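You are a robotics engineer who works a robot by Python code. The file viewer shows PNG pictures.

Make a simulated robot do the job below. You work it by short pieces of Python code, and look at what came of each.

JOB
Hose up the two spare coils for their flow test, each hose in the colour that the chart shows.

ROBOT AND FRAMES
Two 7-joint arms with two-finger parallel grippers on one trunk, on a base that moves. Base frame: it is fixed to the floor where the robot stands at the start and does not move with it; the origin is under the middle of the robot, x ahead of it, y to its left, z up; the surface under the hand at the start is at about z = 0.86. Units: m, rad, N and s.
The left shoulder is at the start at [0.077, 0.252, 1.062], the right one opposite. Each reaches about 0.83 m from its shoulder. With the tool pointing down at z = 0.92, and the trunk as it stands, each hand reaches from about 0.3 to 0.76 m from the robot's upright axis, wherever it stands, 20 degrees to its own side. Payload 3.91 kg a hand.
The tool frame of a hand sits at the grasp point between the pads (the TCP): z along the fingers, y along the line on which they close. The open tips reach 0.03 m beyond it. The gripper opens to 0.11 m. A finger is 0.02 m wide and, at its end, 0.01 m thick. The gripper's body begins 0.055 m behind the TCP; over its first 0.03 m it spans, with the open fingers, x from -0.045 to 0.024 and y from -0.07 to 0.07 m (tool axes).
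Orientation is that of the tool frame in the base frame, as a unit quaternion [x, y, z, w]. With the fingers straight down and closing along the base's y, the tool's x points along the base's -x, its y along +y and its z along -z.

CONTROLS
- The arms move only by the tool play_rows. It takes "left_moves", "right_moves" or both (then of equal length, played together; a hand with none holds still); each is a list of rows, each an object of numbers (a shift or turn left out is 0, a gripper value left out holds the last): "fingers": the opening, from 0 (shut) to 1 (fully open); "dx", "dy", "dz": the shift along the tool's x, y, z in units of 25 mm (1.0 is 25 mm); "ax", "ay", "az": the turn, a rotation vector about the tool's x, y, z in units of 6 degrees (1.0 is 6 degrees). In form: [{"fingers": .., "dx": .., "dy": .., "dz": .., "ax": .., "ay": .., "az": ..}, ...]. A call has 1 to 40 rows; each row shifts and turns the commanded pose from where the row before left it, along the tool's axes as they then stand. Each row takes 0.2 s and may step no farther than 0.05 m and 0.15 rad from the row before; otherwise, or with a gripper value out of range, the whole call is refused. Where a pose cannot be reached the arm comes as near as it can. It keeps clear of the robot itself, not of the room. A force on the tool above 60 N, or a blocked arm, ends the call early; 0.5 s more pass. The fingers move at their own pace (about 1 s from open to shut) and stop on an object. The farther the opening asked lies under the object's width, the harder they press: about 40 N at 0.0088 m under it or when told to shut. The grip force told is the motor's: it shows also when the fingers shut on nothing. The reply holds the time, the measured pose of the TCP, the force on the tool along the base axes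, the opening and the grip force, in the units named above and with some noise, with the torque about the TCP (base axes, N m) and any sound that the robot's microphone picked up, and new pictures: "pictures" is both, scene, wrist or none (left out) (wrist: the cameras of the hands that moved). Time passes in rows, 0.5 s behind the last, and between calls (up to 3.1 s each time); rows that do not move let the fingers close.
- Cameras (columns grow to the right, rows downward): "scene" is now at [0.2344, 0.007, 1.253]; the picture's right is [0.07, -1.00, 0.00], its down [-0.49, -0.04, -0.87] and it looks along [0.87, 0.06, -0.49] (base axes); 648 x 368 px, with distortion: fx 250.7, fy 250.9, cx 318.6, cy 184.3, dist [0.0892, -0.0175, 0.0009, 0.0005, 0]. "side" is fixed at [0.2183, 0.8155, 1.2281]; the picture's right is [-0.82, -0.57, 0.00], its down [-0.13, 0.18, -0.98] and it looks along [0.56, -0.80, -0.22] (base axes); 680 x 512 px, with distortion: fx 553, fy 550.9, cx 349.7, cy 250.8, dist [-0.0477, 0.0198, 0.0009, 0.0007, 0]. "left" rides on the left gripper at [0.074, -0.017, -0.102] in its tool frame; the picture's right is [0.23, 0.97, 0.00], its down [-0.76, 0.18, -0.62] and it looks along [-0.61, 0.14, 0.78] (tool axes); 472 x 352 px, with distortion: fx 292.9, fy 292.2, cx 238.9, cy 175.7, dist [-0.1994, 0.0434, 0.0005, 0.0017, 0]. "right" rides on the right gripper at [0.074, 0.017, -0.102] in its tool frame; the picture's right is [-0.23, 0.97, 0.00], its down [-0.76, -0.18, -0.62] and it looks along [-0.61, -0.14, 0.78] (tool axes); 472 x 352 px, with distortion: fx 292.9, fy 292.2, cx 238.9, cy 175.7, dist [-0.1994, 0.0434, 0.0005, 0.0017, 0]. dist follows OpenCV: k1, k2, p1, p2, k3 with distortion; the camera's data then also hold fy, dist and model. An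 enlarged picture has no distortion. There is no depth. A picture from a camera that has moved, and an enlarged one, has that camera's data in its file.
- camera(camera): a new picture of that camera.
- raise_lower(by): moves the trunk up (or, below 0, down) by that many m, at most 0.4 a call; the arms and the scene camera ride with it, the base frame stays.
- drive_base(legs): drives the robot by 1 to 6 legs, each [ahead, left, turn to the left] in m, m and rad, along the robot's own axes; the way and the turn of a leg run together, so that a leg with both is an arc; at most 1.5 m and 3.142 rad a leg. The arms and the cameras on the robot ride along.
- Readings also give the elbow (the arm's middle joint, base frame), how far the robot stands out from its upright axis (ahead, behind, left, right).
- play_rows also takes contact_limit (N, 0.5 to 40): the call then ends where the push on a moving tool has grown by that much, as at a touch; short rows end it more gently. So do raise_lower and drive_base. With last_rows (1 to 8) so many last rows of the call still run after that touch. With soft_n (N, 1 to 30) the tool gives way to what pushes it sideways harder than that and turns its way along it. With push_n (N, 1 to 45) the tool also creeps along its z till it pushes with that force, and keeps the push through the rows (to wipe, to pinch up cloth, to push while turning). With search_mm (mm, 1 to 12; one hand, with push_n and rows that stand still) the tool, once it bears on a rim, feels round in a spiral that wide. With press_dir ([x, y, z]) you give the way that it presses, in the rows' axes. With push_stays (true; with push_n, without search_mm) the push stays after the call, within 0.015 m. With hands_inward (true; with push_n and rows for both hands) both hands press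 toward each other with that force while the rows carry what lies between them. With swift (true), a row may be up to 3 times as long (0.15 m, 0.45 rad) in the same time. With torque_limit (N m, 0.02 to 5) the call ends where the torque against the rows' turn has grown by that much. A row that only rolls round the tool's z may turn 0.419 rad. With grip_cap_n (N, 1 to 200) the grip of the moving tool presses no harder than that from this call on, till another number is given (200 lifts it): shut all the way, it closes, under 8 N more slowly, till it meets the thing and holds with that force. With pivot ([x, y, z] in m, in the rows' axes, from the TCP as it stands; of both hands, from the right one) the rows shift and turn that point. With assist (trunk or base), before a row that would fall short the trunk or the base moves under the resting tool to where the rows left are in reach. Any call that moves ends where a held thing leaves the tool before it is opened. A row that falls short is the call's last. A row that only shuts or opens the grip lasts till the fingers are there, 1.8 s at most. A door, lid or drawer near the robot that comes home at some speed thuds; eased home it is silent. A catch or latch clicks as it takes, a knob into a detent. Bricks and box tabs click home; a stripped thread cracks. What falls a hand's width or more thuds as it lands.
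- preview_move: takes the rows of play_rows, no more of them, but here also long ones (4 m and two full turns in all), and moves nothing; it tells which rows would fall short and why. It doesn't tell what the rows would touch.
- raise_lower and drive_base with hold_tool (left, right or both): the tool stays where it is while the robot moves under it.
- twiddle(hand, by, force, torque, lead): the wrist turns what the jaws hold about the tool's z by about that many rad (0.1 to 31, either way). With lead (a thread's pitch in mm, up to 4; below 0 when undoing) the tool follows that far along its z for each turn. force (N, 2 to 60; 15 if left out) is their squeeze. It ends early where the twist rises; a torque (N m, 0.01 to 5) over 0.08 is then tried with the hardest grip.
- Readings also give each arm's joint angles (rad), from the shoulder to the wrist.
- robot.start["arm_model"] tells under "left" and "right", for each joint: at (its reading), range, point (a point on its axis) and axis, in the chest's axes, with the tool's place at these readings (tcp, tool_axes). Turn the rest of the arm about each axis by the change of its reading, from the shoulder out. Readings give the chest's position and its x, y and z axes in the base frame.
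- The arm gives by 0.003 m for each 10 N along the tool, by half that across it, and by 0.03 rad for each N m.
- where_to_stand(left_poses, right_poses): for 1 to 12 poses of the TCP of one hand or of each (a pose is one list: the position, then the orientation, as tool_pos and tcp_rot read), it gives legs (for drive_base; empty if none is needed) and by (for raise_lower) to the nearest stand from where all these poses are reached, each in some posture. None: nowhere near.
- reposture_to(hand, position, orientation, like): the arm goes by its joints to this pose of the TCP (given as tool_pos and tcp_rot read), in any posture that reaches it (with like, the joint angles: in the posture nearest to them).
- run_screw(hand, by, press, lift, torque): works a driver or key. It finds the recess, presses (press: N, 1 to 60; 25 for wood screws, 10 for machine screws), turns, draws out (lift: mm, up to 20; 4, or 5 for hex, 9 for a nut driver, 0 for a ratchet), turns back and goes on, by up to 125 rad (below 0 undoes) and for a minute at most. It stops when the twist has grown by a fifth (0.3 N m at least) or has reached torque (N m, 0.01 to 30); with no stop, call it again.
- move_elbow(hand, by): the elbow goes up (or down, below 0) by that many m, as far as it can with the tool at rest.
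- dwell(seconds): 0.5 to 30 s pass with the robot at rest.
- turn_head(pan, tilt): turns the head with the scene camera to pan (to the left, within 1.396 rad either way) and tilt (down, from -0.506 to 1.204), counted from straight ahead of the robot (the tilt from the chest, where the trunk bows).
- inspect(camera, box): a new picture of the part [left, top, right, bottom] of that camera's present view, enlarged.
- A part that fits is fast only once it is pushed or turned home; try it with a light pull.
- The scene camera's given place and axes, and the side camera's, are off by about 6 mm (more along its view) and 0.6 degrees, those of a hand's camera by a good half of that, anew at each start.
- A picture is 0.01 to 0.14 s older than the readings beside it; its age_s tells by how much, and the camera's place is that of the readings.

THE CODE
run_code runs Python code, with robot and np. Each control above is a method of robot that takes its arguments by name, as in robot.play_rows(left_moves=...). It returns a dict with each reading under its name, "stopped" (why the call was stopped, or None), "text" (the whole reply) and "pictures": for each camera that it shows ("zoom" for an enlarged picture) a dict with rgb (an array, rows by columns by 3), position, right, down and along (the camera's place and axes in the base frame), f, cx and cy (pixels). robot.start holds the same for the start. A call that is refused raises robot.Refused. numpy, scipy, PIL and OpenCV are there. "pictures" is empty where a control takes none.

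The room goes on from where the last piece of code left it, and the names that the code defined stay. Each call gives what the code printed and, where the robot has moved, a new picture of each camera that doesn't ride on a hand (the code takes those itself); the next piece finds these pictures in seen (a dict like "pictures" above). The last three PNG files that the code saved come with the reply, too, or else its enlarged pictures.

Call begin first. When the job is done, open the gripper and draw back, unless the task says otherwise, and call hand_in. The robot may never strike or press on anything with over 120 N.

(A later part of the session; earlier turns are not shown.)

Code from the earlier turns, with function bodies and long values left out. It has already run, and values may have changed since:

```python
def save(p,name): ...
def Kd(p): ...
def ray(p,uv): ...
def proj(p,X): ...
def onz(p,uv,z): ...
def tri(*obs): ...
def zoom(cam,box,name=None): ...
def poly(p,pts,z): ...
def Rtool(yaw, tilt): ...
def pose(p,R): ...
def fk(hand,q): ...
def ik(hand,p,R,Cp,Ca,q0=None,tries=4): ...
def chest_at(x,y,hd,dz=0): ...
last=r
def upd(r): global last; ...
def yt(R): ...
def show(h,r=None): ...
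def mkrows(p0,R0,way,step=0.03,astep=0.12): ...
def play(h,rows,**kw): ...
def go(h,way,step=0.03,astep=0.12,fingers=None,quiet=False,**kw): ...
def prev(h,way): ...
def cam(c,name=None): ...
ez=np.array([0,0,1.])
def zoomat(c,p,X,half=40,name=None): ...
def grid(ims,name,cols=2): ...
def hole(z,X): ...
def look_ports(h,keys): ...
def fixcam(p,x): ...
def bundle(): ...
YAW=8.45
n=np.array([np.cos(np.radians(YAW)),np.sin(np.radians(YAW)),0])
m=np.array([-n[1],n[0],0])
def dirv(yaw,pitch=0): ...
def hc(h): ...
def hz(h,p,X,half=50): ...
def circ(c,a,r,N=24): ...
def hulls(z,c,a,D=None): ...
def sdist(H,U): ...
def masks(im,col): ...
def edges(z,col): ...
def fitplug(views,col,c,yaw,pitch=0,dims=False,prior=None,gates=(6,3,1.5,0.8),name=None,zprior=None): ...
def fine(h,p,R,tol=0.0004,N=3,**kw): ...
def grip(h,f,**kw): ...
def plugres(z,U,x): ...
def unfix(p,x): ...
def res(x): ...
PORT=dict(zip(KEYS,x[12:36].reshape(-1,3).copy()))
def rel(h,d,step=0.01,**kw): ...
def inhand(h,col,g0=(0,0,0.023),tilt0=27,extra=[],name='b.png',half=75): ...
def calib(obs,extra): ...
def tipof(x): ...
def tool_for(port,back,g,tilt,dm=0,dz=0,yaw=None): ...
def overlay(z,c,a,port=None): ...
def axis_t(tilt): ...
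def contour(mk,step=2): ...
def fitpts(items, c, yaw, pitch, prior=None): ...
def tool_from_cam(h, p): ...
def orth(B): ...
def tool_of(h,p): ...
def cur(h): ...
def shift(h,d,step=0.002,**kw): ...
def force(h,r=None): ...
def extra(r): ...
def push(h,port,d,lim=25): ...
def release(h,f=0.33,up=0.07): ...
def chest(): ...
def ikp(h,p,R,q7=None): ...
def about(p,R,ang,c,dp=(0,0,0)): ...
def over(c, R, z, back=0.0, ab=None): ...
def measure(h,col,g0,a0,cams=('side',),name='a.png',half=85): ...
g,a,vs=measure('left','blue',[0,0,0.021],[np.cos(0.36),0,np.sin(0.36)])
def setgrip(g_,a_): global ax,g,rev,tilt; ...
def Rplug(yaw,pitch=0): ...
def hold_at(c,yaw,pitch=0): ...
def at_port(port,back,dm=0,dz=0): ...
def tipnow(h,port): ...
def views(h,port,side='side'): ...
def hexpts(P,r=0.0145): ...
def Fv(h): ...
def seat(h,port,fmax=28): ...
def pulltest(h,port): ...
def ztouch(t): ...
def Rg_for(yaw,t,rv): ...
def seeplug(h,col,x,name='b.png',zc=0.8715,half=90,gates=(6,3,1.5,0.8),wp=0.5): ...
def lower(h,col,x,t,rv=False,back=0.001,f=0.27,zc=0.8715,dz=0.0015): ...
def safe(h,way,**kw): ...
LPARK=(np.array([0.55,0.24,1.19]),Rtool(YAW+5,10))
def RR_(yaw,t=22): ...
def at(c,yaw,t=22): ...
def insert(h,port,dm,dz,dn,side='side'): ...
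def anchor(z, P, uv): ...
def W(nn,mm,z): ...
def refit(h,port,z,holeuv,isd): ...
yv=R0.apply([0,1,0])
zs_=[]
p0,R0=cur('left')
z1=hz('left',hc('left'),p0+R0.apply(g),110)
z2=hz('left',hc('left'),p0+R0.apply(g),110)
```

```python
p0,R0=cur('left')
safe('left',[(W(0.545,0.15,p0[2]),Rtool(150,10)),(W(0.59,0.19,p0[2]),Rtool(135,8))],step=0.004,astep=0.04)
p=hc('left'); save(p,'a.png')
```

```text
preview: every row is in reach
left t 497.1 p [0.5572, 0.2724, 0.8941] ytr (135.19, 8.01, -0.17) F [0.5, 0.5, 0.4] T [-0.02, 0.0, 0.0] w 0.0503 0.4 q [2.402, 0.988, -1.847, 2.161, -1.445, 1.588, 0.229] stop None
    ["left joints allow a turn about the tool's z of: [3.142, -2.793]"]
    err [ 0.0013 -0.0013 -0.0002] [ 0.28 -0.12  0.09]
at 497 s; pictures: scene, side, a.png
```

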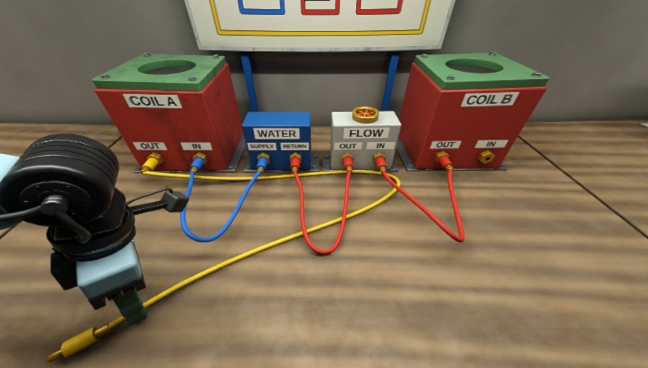

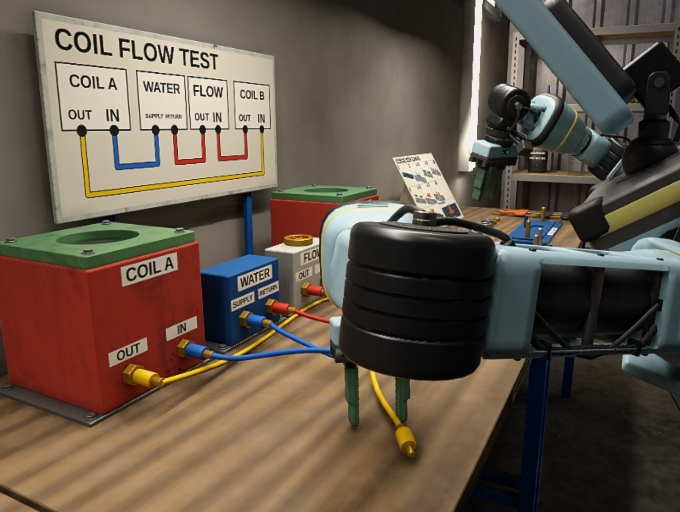

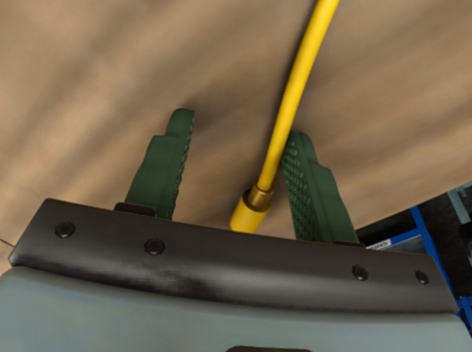

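```python
p0,R0=cur('left')
safe('left',[(p0+R0.apply([0,0.012,0]),R0),(p0+R0.apply([0,0.012,0])+0.06*ez,R0)],step=0.008)
ps=hc('scene')
P=np.array([onz(ps,u,0.866) for u in [(78,342),(105,328),(150,303),(190,279),(230,261),(270,245),(300,234)]])
s=np.r_[0,np.cumsum(np.linalg.norm(np.diff(P,axis=0),axis=1))]
for q,s_ in zip(P,s): print(round(s_,3),round(q@n,3),round(q@m,3))
hp=np.array([np.interp(0.205,s,P[:,i]) for i in range(3)]); d=np.array([np.interp(0.17,s,P[:,i])-np.interp(0.24,s,P[:,i]) for i in range(3)]); yw=np.degrees(np.arctan2(d[1],d[0])); print(hp,yw)
R=Rtool(yw,8)
safe('left',[(hp-R.apply([0,0,0.026])+0.06*ez,R)],fingers=0.25)
p=hc('left'); save(p,'a.png'); z=hz('left',p,hp,110); save(z,'b.png'); sd=hz('side',hc('side'),hp,70); save(sd,'c.png')
```

```text
preview: every row is in reach
left t 499.6 p [0.547, 0.2651, 0.9541] ytr (135.06, 8.14, -0.48) F [0.1, 0.2, -0.2] T [0.05, 0.02, 0.01] w 0.0503 0.2 q [2.508, 0.984, -1.74, 2.168, -1.292, 1.712, 0.253] stop None
    ["left joints allow a turn about the tool's z of: [3.316, -2.793]"]
    err [-0.0018  0.0004 -0.0005] [ 0.   -0.05  0.05]
0.0 0.54 0.23
0.027 0.555 0.207
0.079 0.585 0.166
0.133 0.619 0.123
0.195 0.649 0.07
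0.264 0.68 0.007
0.322 0.703 -0.046
[0.6377 0.1556 0.866 ] 125.3819303692464
preview: every row is in reach
left t 501.1 p [0.6402, 0.1538, 0.9514] ytr (125.34, 8.21, 0.11) F [0.1, 0.7, -0.3] T [0.0, 0.01, -0.01] w 0.0281 0.1 q [2.436, 0.539, -1.728, 1.796, -1.292, 1.658, 0.143] stop None
    ["left joints allow a turn about the tool's z of: [3.142, -3.142]"]
    err [ 0.0004  0.0019 -0.0009] [ 0.05  0.36 -0.14]
at 501 s; pictures: scene, side, a.png, b.png, c.png
```

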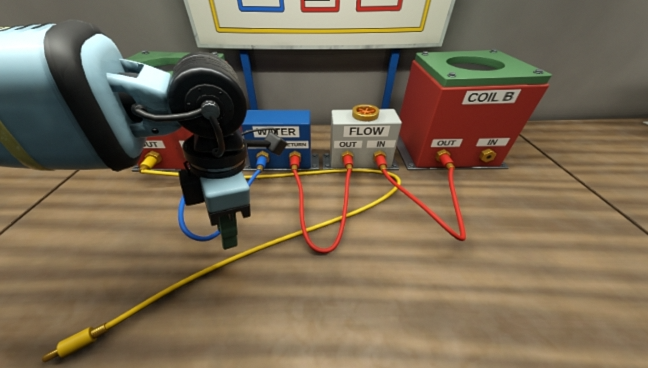

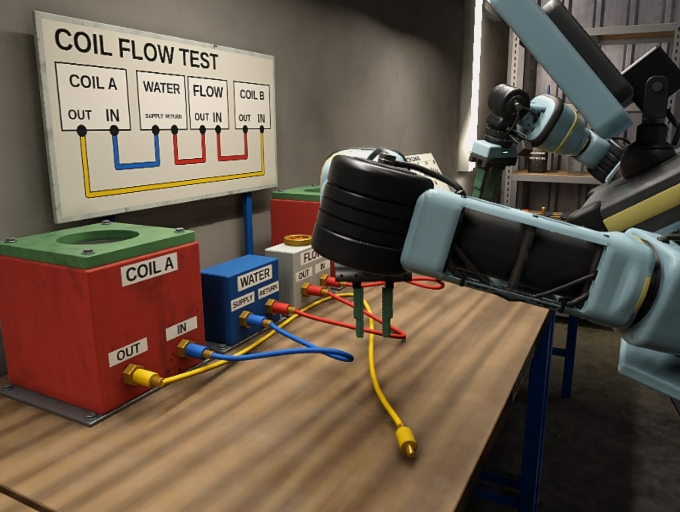

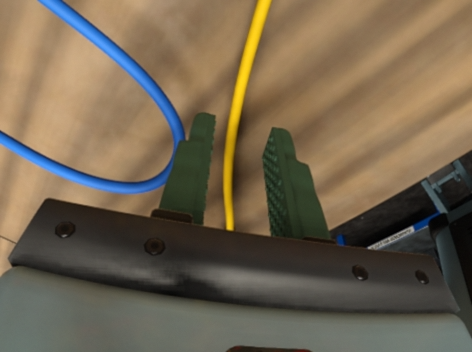

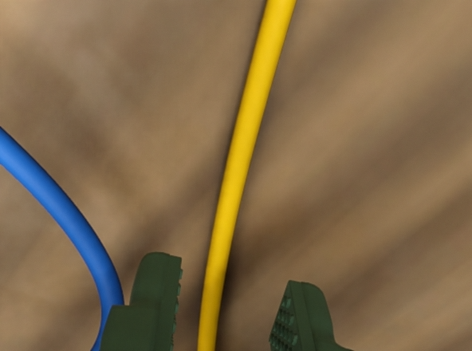

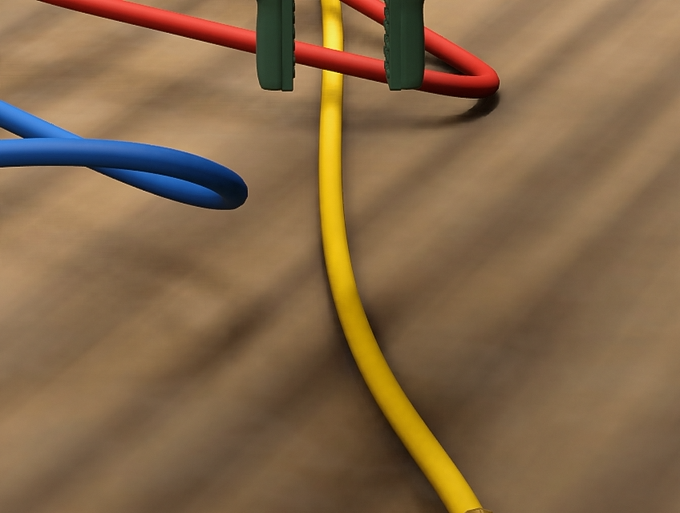

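```python
hp0=np.array([np.interp(0.24,s,P[:,i]) for i in range(3)])
z=hz('left',hc('left'),hp0,130)
sl,_,_=masks(z['rgb'],'yellow'); pts=[]
for v in range(10,340,15):
    xs=np.nonzero(sl[v])[0]
    if len(xs)>8: pts.append(onz(z,(xs.mean(),v),0.8642))
pts=np.array(pts); i=np.argmin(np.linalg.norm(pts-hp0,axis=1)); hp=pts[i]; d=pts[min(i+2,len(pts)-1)]-pts[max(i-2,0)]; yw=np.degrees(np.arctan2(d[1],d[0])); print(hp0,hp,yw,i,len(pts))
R=Rtool(yw,3); Rd=Rtool(268,8)
pg=hp.copy(); pg[2]=0.892
prev('left',[(pg,R),(W(0.60,0.03,0.92),Rtool(190,5)),(W(0.585,-0.10,0.91),Rd)])
Rr_=Rtool(-88,25); prev('right',[(W(0.56,-0.33,0.95),Rr_),(W(0.56,-0.33,0.893),Rr_)]); ikp('right',W(0.56,-0.33,0.893),Rr_,-0.8); ikp('right',W(0.53,-0.33,0.893),Rr_,-0.8)
```

```text
[0.6574 0.1267 0.866 ] [0.6582 0.1295 0.8642] 124.73803096031976 5 22
preview: every row is in reach
preview: every row is in reach
right [ 0.602 -0.244  0.893] (-88.0, 25.0, 0.0) [ 2.58  0.71 -2.08  2.24 -1.44  1.65 -0.06] err 0.0 0.0 margin 0.28 [ 0.56 -0.45  1.17]
right [ 0.573 -0.249  0.893] (-88.0, 25.0, 0.0) [ 2.59  0.73 -2.07  2.34 -1.43  1.65  0.03] err 0.0 0.0 margin 0.17 [ 0.56 -0.46  1.17]
at 501 s; pictures: scene, side, 1386_zoom.png
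```

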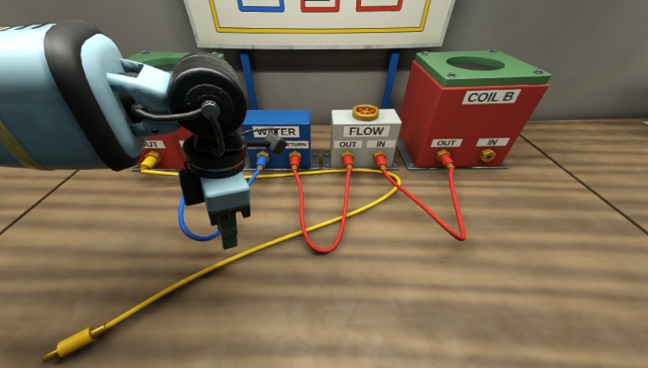

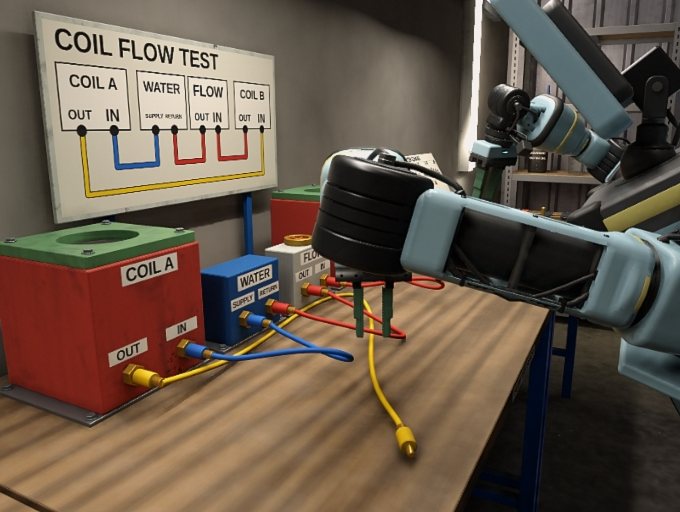

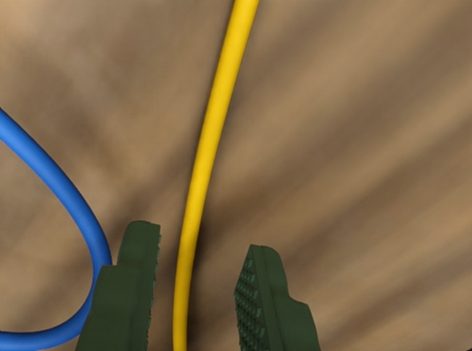

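```python
R=Rtool(yw,0)
go('left',(np.r_[hp[:2],0.915],R),step=0.012,fingers=0.2,quiet=True)
go('left',(np.r_[hp[:2],0.886],R),step=0.002,contact_limit=2.5)
shift('left',0.0004*ez)
z1=hz('left',hc('left'),hp,100)
grip('left',0.0,grip_cap_n=20)
p0,R0=cur('left')
go('left',(p0+0.02*ez,R0),step=0.005)
z2=hz('left',hc('left'),hp+0.02*ez,100); grid([z1,z2],'a.png'); sd=hz('side',hc('side'),hp+0.02*ez,57); save(sd,'b.png')
```

```text
left t 505.9 p [0.658, 0.1283, 0.8903] ytr (124.46, -0.26, -0.01) F [0.2, 0.2, 0.8] T [0.03, 0.02, 0.0] w 0.0221 0.1 q [2.306, 0.532, -1.738, 1.81, -1.447, 1.456, 0.155] stop stopped in row 15 (left hand): the force on the tool changed by as much as was asked; the commanded pose now lies on the row's line, as far along as the tool got
    ["left joints allow a turn about the tool's z of: [3.142, -2.793]", "stopped in row 15 (left hand): the force on the tool changed by as much as was asked; the commanded pose now lies on the row's line, as far along as the tool got"]
    err [ 0.0002 -0.0007  0.0045] [-0.07 -0.04 -0.35]
left t 507.7 p [0.658, 0.1282, 0.8903] ytr (124.46, -0.26, -0.01) F [-0.8, 0.1, 0.1] T [-0.03, 0.0, 0.02] w 0.007 29.0 q [2.306, 0.532, -1.738, 1.81, -1.447, 1.456, 0.155] stop None
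    ["left joints allow a turn about the tool's z of: [3.142, -2.793]"]
left t 509.0 p [0.6581, 0.1285, 0.9104] ytr (124.46, -0.26, -0.01) F [0.3, 0.7, -1.3] T [0.02, 0.0, 0.01] w 0.007 28.7 q [2.334, 0.536, -1.714, 1.806, -1.415, 1.491, 0.148] stop None
    ["left joints allow a turn about the tool's z of: [3.142, -3.142]"]
    err [ 0.0002  0.0011 -0.0007] [ 0.01 -0.12 -0.04]
at 509 s; pictures: scene, side, a.png, b.png
```

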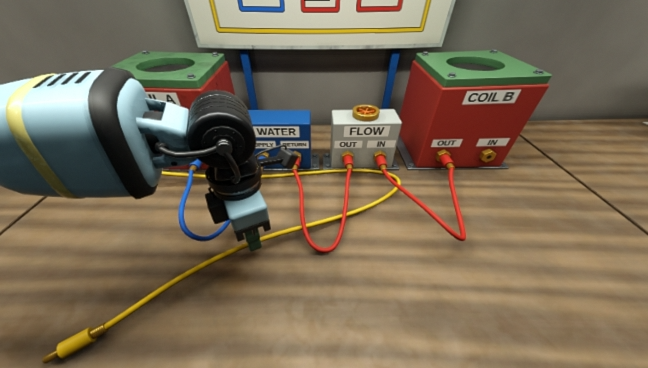

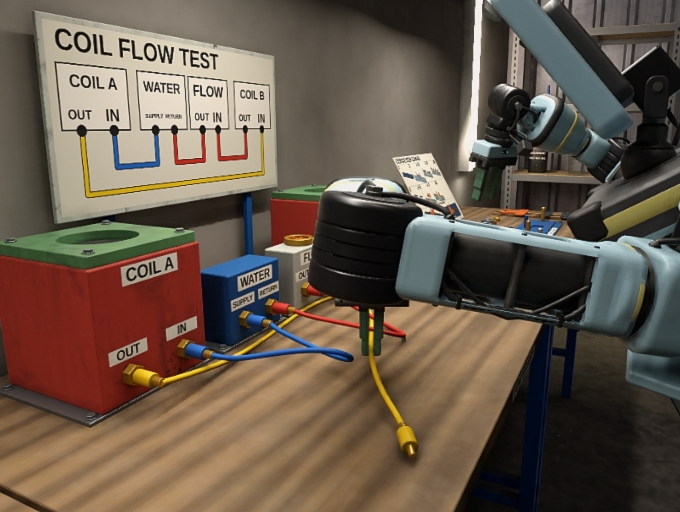

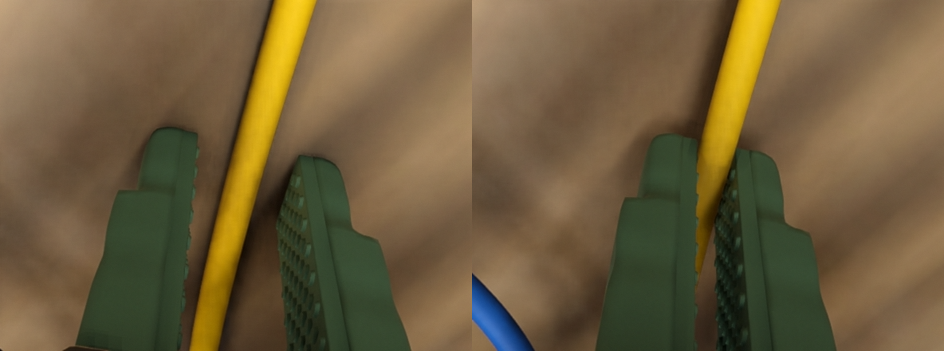

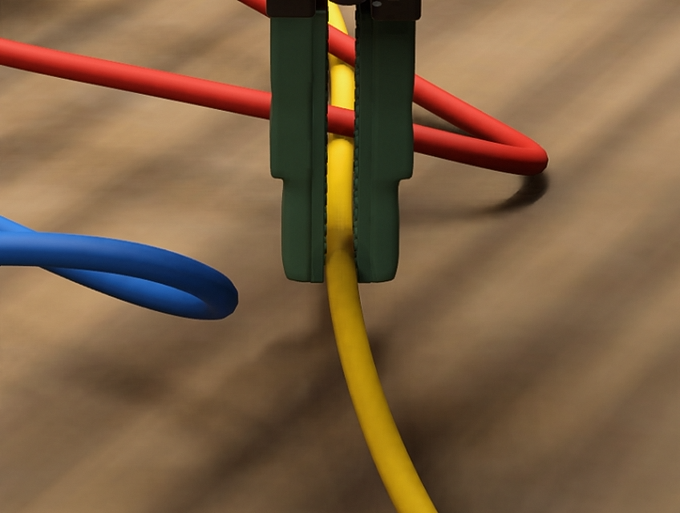

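```python
safe('left',[(W(0.66,0.035,0.96),Rtool(128,10)),(W(0.65,0.035,1.02),Rtool(135,18))],step=0.012,astep=0.08,contact_limit=6)
robot.dwell(seconds=1)
```

```text
preview: every row is in reach
left t 514.0 p [0.6353, 0.1279, 1.0212] ytr (134.86, 17.95, -0.02) F [-0.4, 0.2, -1.4] T [-0.04, -0.05, 0.01] w 0.0071 29.0 q [2.574, 0.368, -1.747, 1.595, -1.075, 1.857, 0.278] stop None
    ["left joints allow a turn about the tool's z of: [3.316, -2.967]"]
    err [-0.0018 -0.0004  0.0015] [ 0.07  0.03 -0.14]
at 515 s; pictures: scene, side
```

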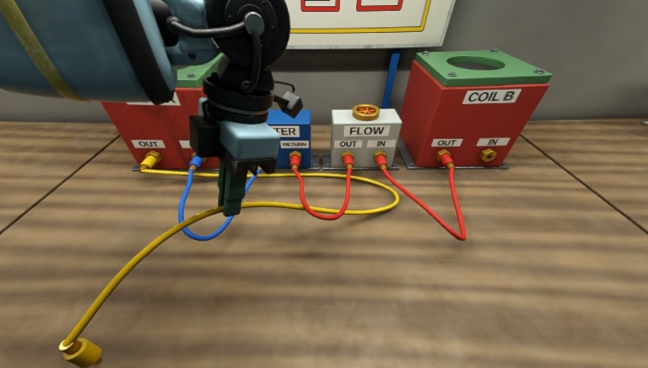

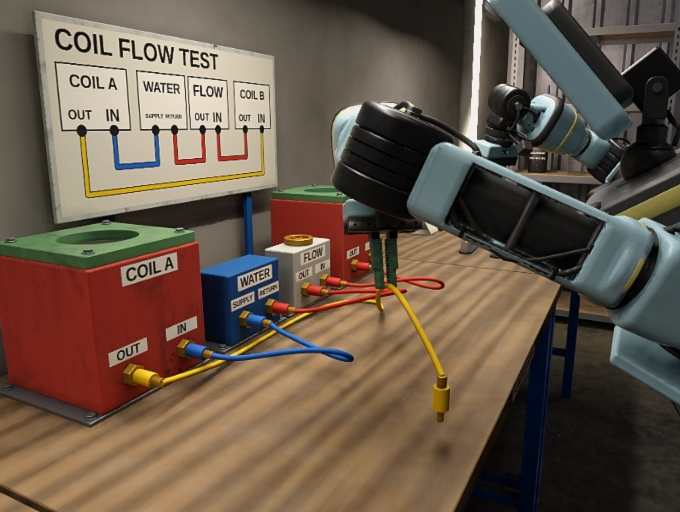

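```python
safe('left',[(W(0.645,0.02,1.03),Rtool(175,16)),(W(0.625,-0.05,1.03),Rtool(220,14)),(W(0.60,-0.12,1.025),Rtool(255,14))],step=0.012,astep=0.07)
robot.dwell(seconds=1)
ps=hc('scene'); sd=hc('side')
```

```text
preview: every row is in reach
left t 522.3 p [0.6142, -0.0339, 1.0235] ytr (-104.89, 13.83, 0.09) F [0.1, 0.7, -0.3] T [0.02, -0.01, -0.06] w 0.0071 29.4 q [2.754, 0.206, -1.866, 1.689, -0.826, 1.187, 2.47] stop None
    ["left joints allow a turn about the tool's z of: [5.76, -0.698]"]
    err [ 0.002  -0.0025 -0.0019] [ 0.1  -0.24  0.16]
at 524 s; pictures: scene, side
```

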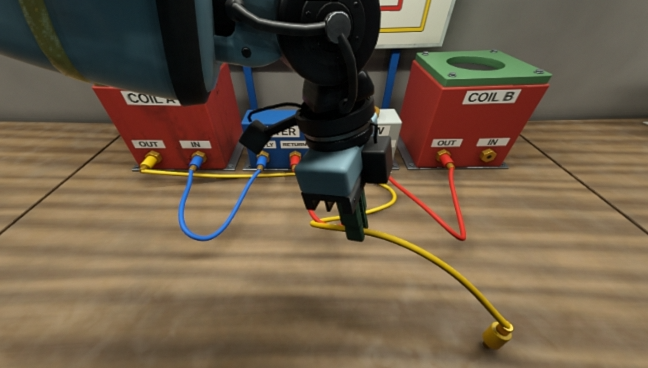

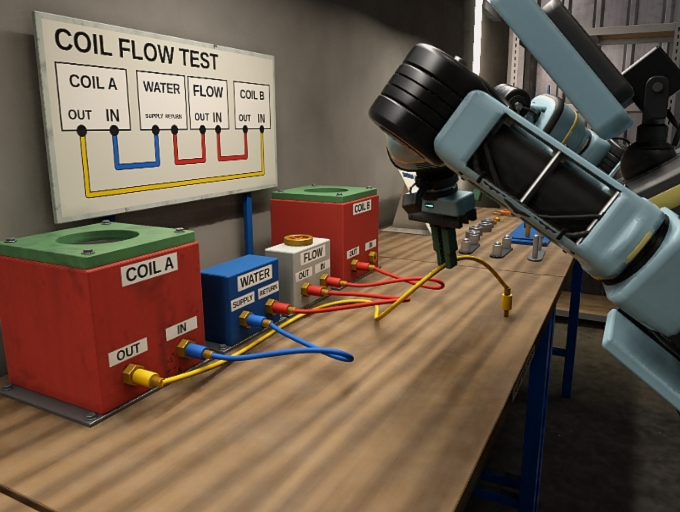

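```python
t_=tri((ps,(486,346)),(sd,(506,317)))[0]; print(t_@n,t_@m,t_[2])
w=[(W(0.605,-0.18,1.025),Rtool(270,12))]
w2=[(W(0.605,-0.18,1.005),Rtool(270,12)),(W(0.60,-0.14,0.965),Rtool(270,8)),(W(0.595,-0.10,0.915),Rtool(270,5))]
prev('left',w+w2)
safe('left',w,step=0.01,astep=0.06); robot.dwell(seconds=1)
```

```text
0.5264109631950917 -0.2971669388252975 0.860973434830924
preview: every row is in reach
preview: every row is in reach
left t 525.2 p [0.6254, -0.0896, 1.0255] ytr (-89.87, 12.02, -0.34) F [0.3, 0.7, -1.2] T [0.05, 0.0, -0.03] w 0.0071 29.3 q [2.796, 0.021, -1.899, 1.539, -0.791, 1.154, 2.738] stop None
    ["left joints allow a turn about the tool's z of: [5.934, -0.349]"]
    err [0.0015 0.0003 0.0013] [-0.12  0.26  0.1 ]
at 526 s; pictures: scene, side
```

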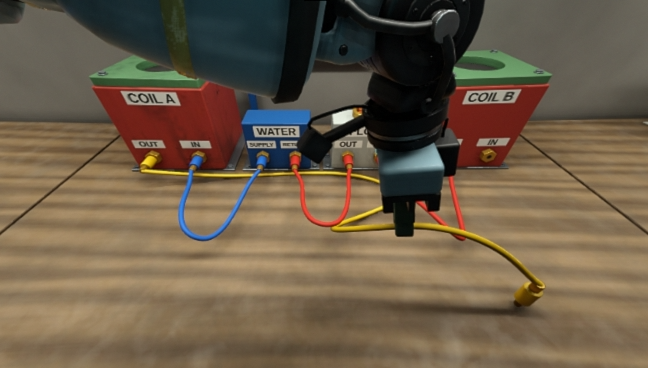

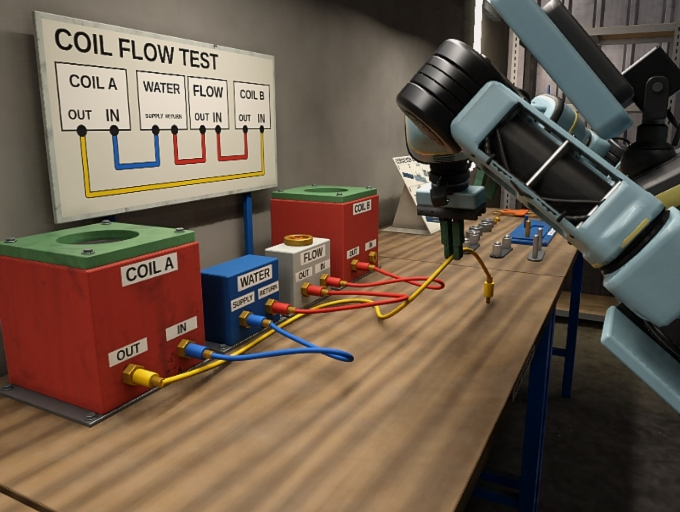

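```python
safe('left',[(W(0.605,-0.145,1.015),Rtool(270,12)),(W(0.60,-0.115,0.975),Rtool(270,9)),(W(0.595,-0.09,0.92),Rtool(270,6))],step=0.008,astep=0.06)
robot.dwell(seconds=1)
zoom('scene',[380,230,590,350],'a.png')
```

```text
preview: every row is in reach
left t 530.8 p [0.6025, -0.0011, 0.9188] ytr (-89.84, 5.84, -0.01) F [-0.9, -1.0, -0.6] T [0.02, -0.02, -0.09] w 0.0071 29.7 q [2.759, 0.161, -2.101, 1.883, -0.991, 0.958, 2.829] stop None
    ["left joints allow a turn about the tool's z of: [5.934, -0.349]"]
    err [-0.0002 -0.0007  0.    ] [ 0.12 -0.08  0.18]
at 532 s; pictures: scene, side, a.png
```

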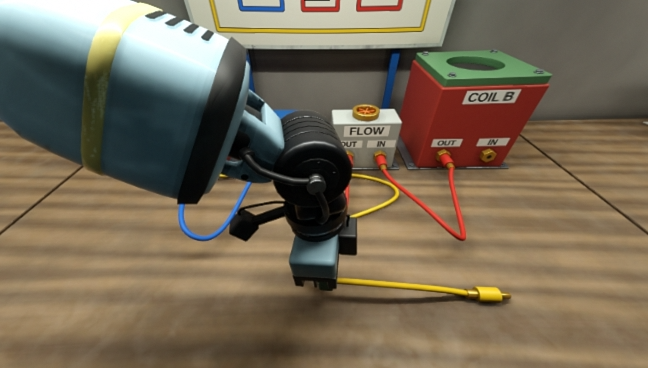

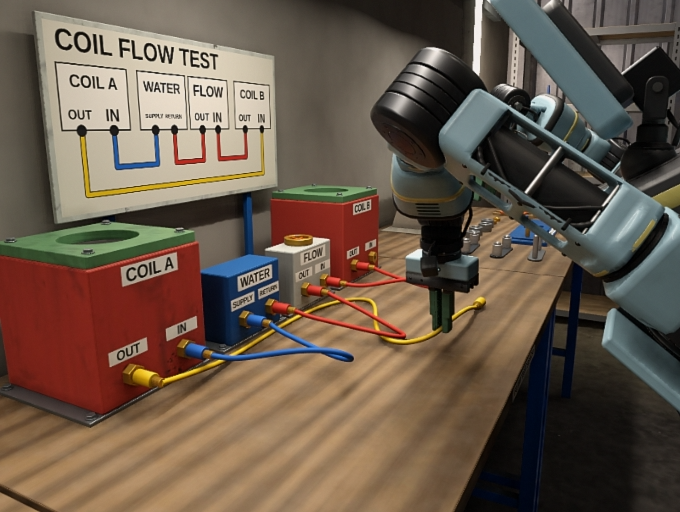

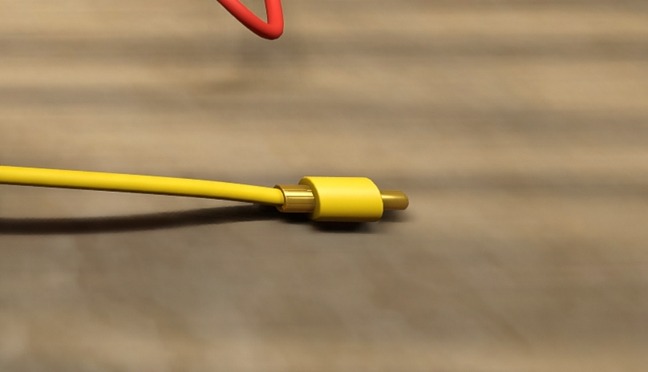

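```python
ps=hc('scene'); c9=onz(ps,(489,294),0.871); d=onz(ps,(511,296),0.871)-c9; yw=np.degrees(np.arctan2(d[1],d[0])); print(c9,c9@n,c9@m,yw)
R=Rtool(yw,25)
safe('right',[(W(0.60,-0.42,1.02),Rtool(-60,18)),(c9-R.apply([0,0,0.021])+[0,0,0.06],R)],fingers=0.28,step=0.02)
p=hc('right'); save(p,'c.png')
x9=seeplug('right','yellow',np.r_[c9,yw,0],half=100,gates=(8,5,3,1.5,0.8))
```

```text
[ 0.6309 -0.2416  0.871 ] 0.5885442470215103 -0.33169862252735705 -85.91833485717676
preview: every row is in reach
right t 535.2 p [0.6298, -0.2327, 0.9505] ytr (-86.2, 24.92, -0.09) F [0.3, -0.4, 0.0] T [0.03, -0.01, 0.03] w 0.0302 0.1 q [2.578, 0.709, -1.888, 2.114, -1.367, 1.817, -0.182] stop None
    ["right joints allow a turn about the tool's z of: [3.316, -2.793]"]
    err [-0.      0.0002  0.0002] [ 0.11  0.21 -0.28]
fit [ 0.6282 -0.2386  0.8737] yaw -83.7 pitch -1.1 [] [(132, 0.16)]
at 535 s; pictures: scene, side, c.png, b.png
```

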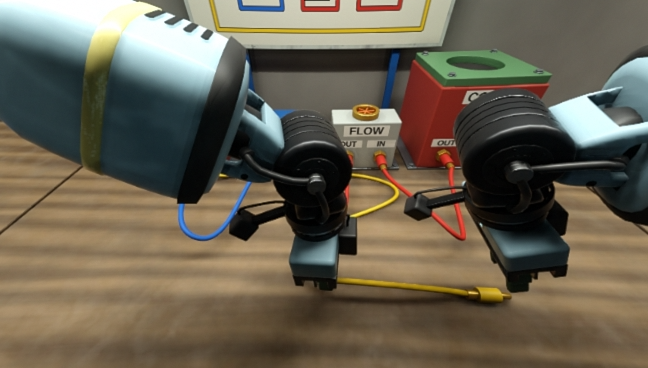

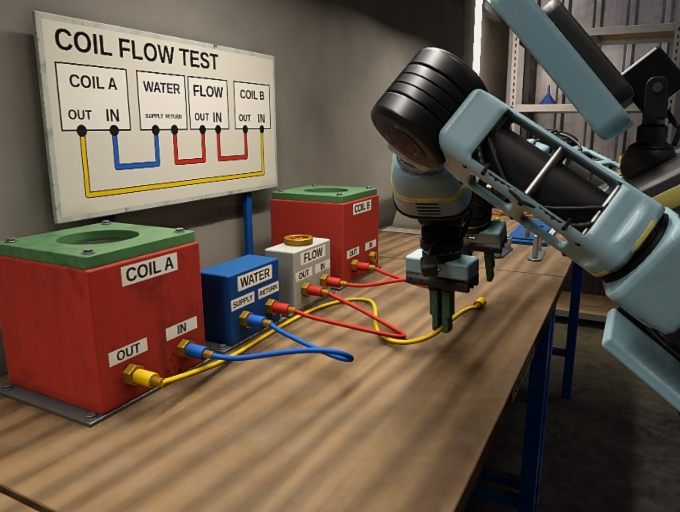

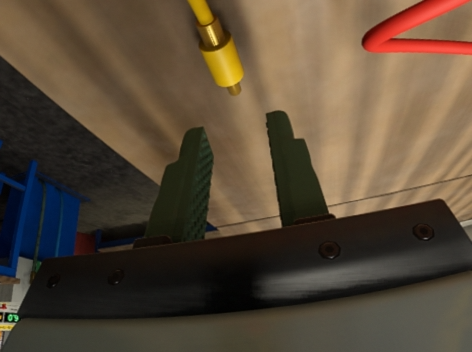

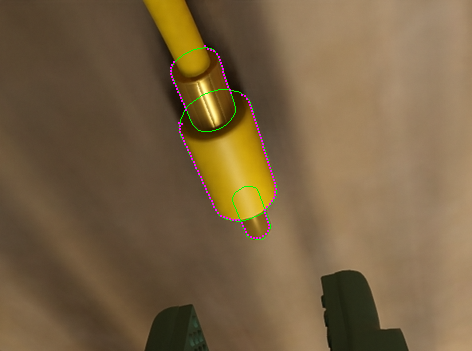

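```python
x9=lower('right','yellow',x9,25,f=0.28,back=0.002,dz=0.001)
grip('right',0.0)
setgrip([-0.001,0.0007,0.0225],axis_t(25.5))
g_,a_,vs=measure('right','yellow',g,ax,cams=(),name='c.png',half=75)
```

```text
fit [ 0.6271 -0.2397  0.8744] yaw -83.3 pitch -0.9 [] [(141, 0.15)]
right t 538.8 p [0.6253, -0.2285, 0.8919] ytr (-83.26, 24.95, 0.09) F [-0.1, 1.1, 0.9] T [-0.01, -0.02, 0.01] w 0.0302 0.1 q [2.466, 0.691, -1.953, 2.155, -1.51, 1.726, -0.154] stop None
    ["right joints allow a turn about the tool's z of: [3.142, -2.793]"]
    err [-0.0004  0.0004  0.    ] [-0.    0.04 -0.02]
fit [ 0.627  -0.2399  0.8725] yaw -83.7 pitch -0.5 [] [(131, 0.19)]
g [-0.0017  0.0002  0.0232]
right t 539.7 p [0.6253, -0.2285, 0.8919] ytr (-83.27, 24.86, 0.01) F [0.3, 0.1, 0.3] T [0.0, 0.02, -0.02] w 0.0185 39.9 q [2.466, 0.691, -1.953, 2.155, -1.51, 1.726, -0.154] stop None
    ["right joints allow a turn about the tool's z of: [3.142, -2.793]"]
fit [ 0.6275 -0.2404  0.8724] yaw -83.4 pitch 0.2 [] [(119, 0.38)]
in hand g [-0.0021  0.0007  0.0236] axis [-0.9081 -0.001   0.4188] tilt 24.8 skew -0.1
at 540 s; pictures: scene, side, b.png, a.png, c.png
```

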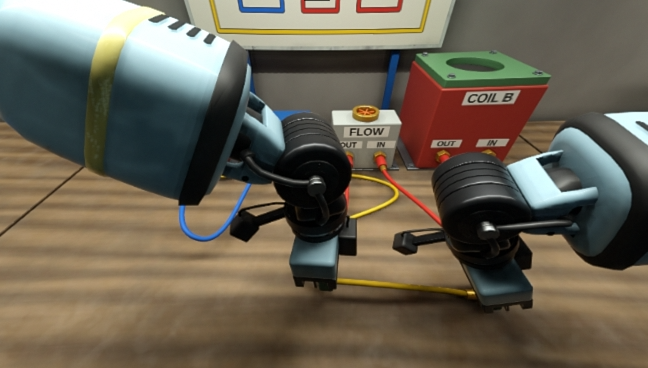

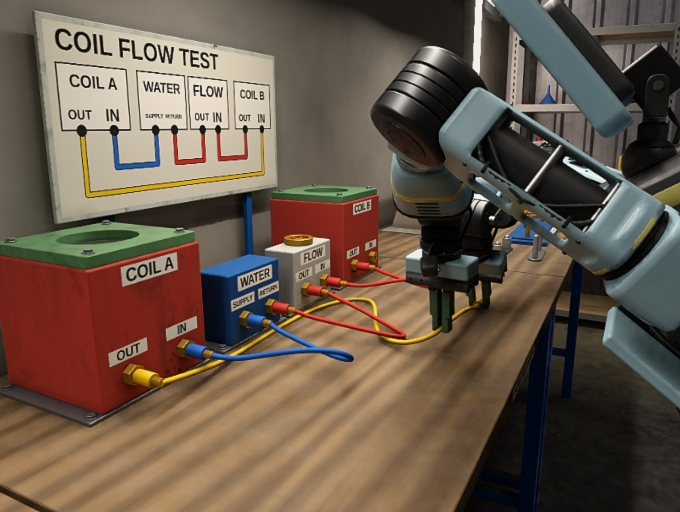

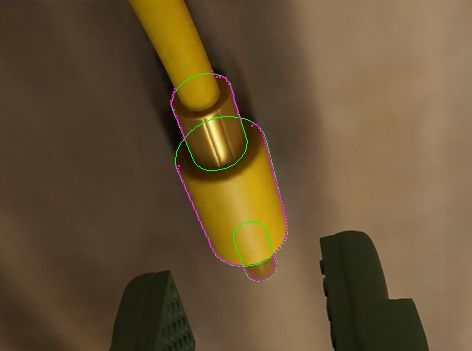

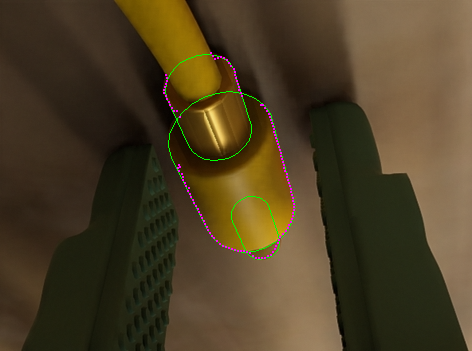

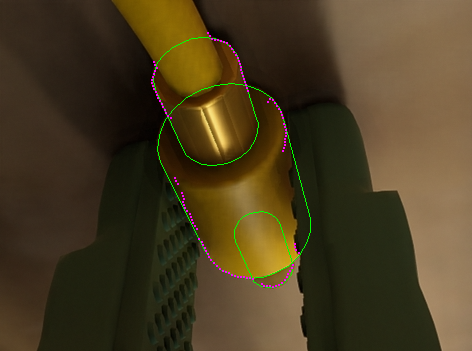

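```python
p0,R0=cur('left')
go('left',(p0-0.02*ez,R0),step=0.005,quiet=True,contact_limit=3)
play('left',[dict(fingers=0.3),{},{}],grip_cap_n=200)
p0,R0=cur('left')
safe('left',[(p0+0.05*ez,R0),(W(0.60,0.0,1.03),Rtool(220,5)),(W(0.62,0.12,1.08),Rtool(130,8)),(np.array([0.60,0.24,1.12]),Rtool(60,12)),LPARK],step=0.02)
```

```text
preview: every row is in reach
left t 551.4 p [0.5501, 0.239, 1.1893] ytr (12.9, 10.15, -0.11) F [-0.3, -0.6, 0.0] T [0.02, -0.02, 0.01] w 0.0336 0.1 q [2.765, 0.831, -1.335, 1.864, -1.075, 2.018, -1.868] stop None
    ["left joints allow a turn about the tool's z of: [1.047, -4.887]"]
    err [ 0.0009 -0.0003 -0.0007] [ 0.09 -0.18 -0.47]
at 551 s; pictures: scene, side
```

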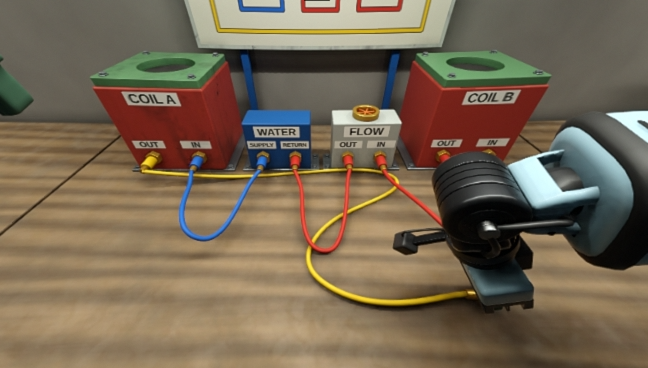

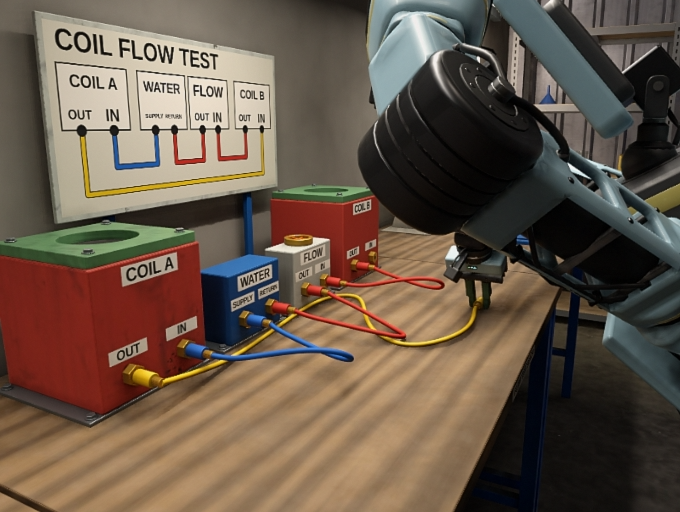

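```python
setgrip([-0.0015,0.0007,0.0232],axis_t(25))
safe('right',[hold_at(W(0.59,-0.34,0.89),-83),hold_at(W(0.60,-0.48,0.895),-75),hold_at(W(0.67,-0.55,0.90),-40),hold_at(W(0.76,-0.52,0.905),-5)],step=0.012,astep=0.08,contact_limit=6)
if not last['stopped']:
    safe('right',at_port('Bin',0.04),step=0.01)
    go('right',at_port('Bin',0.014),step=0.006,quiet=True); tipnow('right','Bin')
    z,sd=views('right','Bin')
```

```text
preview: every row is in reach
right t 565.8 p [0.8181, -0.4042, 0.9251] ytr (-5.57, 25.19, 0.31) F [0.0, 0.6, 0.0] T [-0.01, -0.02, -0.07] w 0.0185 39.9 q [2.464, 1.171, -1.911, 1.728, -1.765, 1.208, -2.313] stop None
    ["right joints allow a turn about the tool's z of: [5.236, -0.698]"]
    err [ 0.     -0.0025 -0.0006] [ 0.24 -0.31 -0.54]
preview: every row is in reach
right t 567.8 p [0.8708, -0.3507, 0.9303] ytr (8.55, 24.77, -0.12) F [0.2, 0.6, 0.2] T [0.03, 0.0, -0.04] w 0.0185 39.7 q [2.449, 0.972, -1.932, 1.506, -1.604, 1.108, -2.606] stop None
    ["right joints allow a turn about the tool's z of: [5.585, -0.349]"]
    err [-0.0003  0.0014 -0.0006] [-0.03  0.04  0.13]
   tip (n,m,z) mm [-14.    1.3  -0.5] yaw err 0.2 pitch -0.1
at 569 s; pictures: scene, side, a.png, b.png
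```

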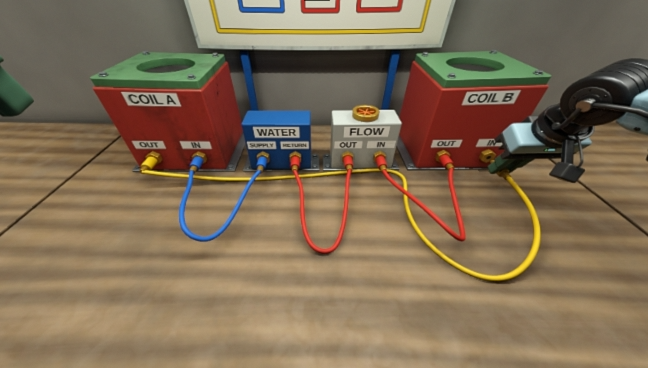

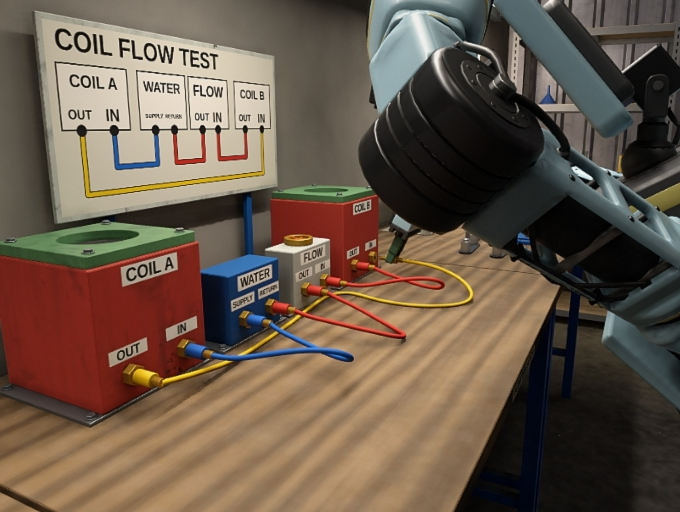

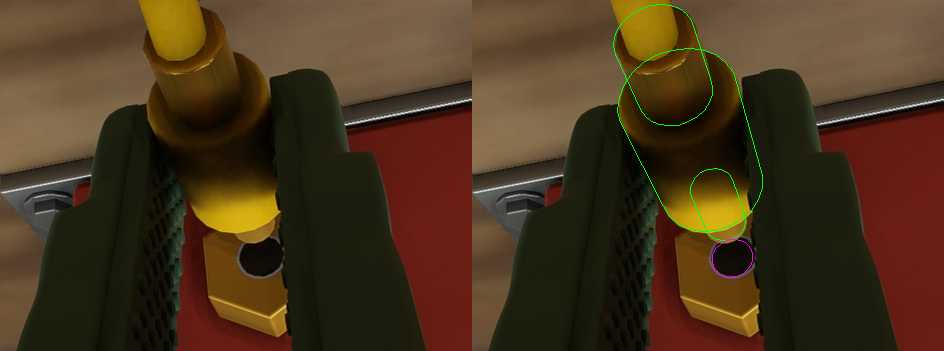

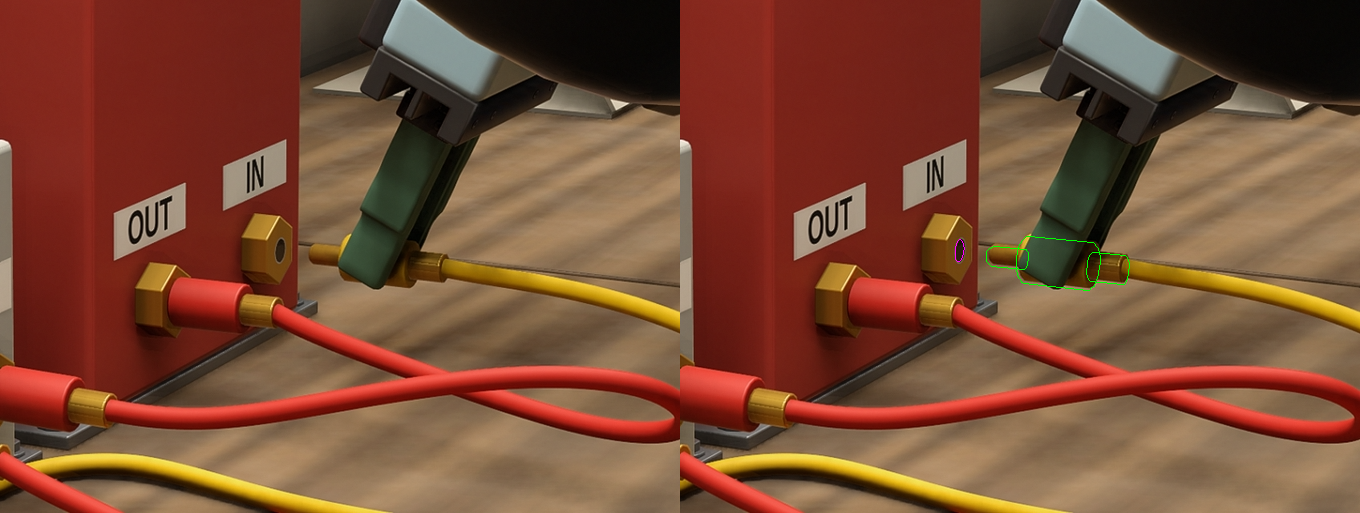

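```python
xx,za=refit('right','Bin',z,(261,257),[(sd,1,[(308,254),(316,243),(335,244),(316,264),(335,266)]),(sd,2,[(422,251),(440,253),(422,280),(440,282),(408,266)])])
grid([overlay(za,xx[:3],dirv(*xx[3:]),PORT['Bin']),overlay(sd,xx[:3],dirv(*xx[3:]),PORT['Bin'])],'c.png')
t=tipof(xx)-PORT['Bin']
if np.hypot(t@m,t[2])<0.003 and abs(xx[3]-YAW)<2 and abs(xx[4])<2:
    ok=insert('right','Bin',-t@m,-t[2]-0.0005,-0.004-t@n)
```

```text
anchor shift [ 0.0001 -0.0003  0.0001]
[ 0.906  -0.3453  0.9081  8.6598 -0.0514] [-0. -0. -0. -0. -0. -0. -0.  0. -0. -0. -0. -0.  0.  0. -0. -0. -0. -0. -0. -0. -0.]
tip rel port [-0.014   0.0011 -0.0004]
[ 0.905  -0.3453  0.9089  8.5162  0.0761] [-0.  -0.2 -0.2 -0.1 -0.1 -0.  -0.1  0.1 -0.2 -0.3 -0.1  0.1  0.2  0.1 -0.1 -0.1 -0.  -0.  -0.1 -0.2 -0.1 -0.1  0.2  0.7 -0.1 -0.1 -0.2 -0.2 -0.1
 -0.1  0.2]
tip rel port [-0.015   0.0011  0.0005]
   tip (n,m,z) mm [-4.1  1.2 -1.4] yaw err 0.2 pitch -0.0
   F (n,m,z) [-5.   2.  -0.7] T [0.03, 0.07, 0.03] w 0.0185 stop None []
   tip (n,m,z) mm [ 5.   1.1 -1.6] yaw err 0.5 pitch -0.2
   []
   F (n,m,z) [-4.   2.  -0.1] T [0.09, 0.07, 0.05] w 0.0185 stop None []
   tip (n,m,z) mm [ 9.4  0.4 -1.4] yaw err 0.5 pitch -0.2
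   []
   F (n,m,z) [-6.7  0.5  1.4] T [-0.02, 0.04, -0.01] w 0.0185 stop None []
   tip (n,m,z) mm [10.6 -0.9 -0.9] yaw err 0.3 pitch -0.1
   []
   F (n,m,z) [-9.9  1.6  0.2] T [0.01, 0.17, 0.04] w 0.0185 stop None []
   tip (n,m,z) mm [12.1  0.2 -1.5] yaw err 0.3 pitch -0.5
   []
   F (n,m,z) [-14.4   1.    1.5] T [-0.02, 0.25, 0.02] w 0.0185 stop None []
   tip (n,m,z) mm [12.6  0.2 -0.4] yaw err 0.2 pitch -0.8
   []
   F (n,m,z) [-12.3   0.6  -0.3] T [-0.02, 0.24, 0.0] w 0.0185 stop None ['heard: snap']
   tip (n,m,z) mm [16.2  1.3 -1.3] yaw err 0.2 pitch -0.7
   ['heard: snap']
snap True
   tip (n,m,z) mm [16.2  1.3 -1.3] yaw err 0.2 pitch -0.7
   F (n,m,z) [-5.3 -0.1 -0.1] T [0.0, 0.11, -0.04] w 0.0185 stop None []
   tip (n,m,z) mm [15.8  0.1 -0.1] yaw err 0.2 pitch -0.3
   []
   F (n,m,z) [ 1.7  0.  -0.6] T [-0.03, -0.02, -0.03] w 0.0185 stop None []
   tip (n,m,z) mm [15.8  0.3 -0.7] yaw err 0.3 pitch 0.1
   []
   F (n,m,z) [ 5.  -0.1  0. ] T [0.0, -0.09, -0.03] w 0.0185 stop None []
   tip (n,m,z) mm [15.8  0.7 -0.4] yaw err 0.3 pitch 0.2
   []
   F (n,m,z) [-0.2  0.2  0.6] T [0.04, -0.03, 0.01] w 0.0185 stop None []
   tip (n,m,z) mm [15.3  0.4 -1.1] yaw err 0.2 pitch 0.0
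   []
pull test ok: True
at 584 s; pictures: scene, side, c.png, a.png, b.png
```

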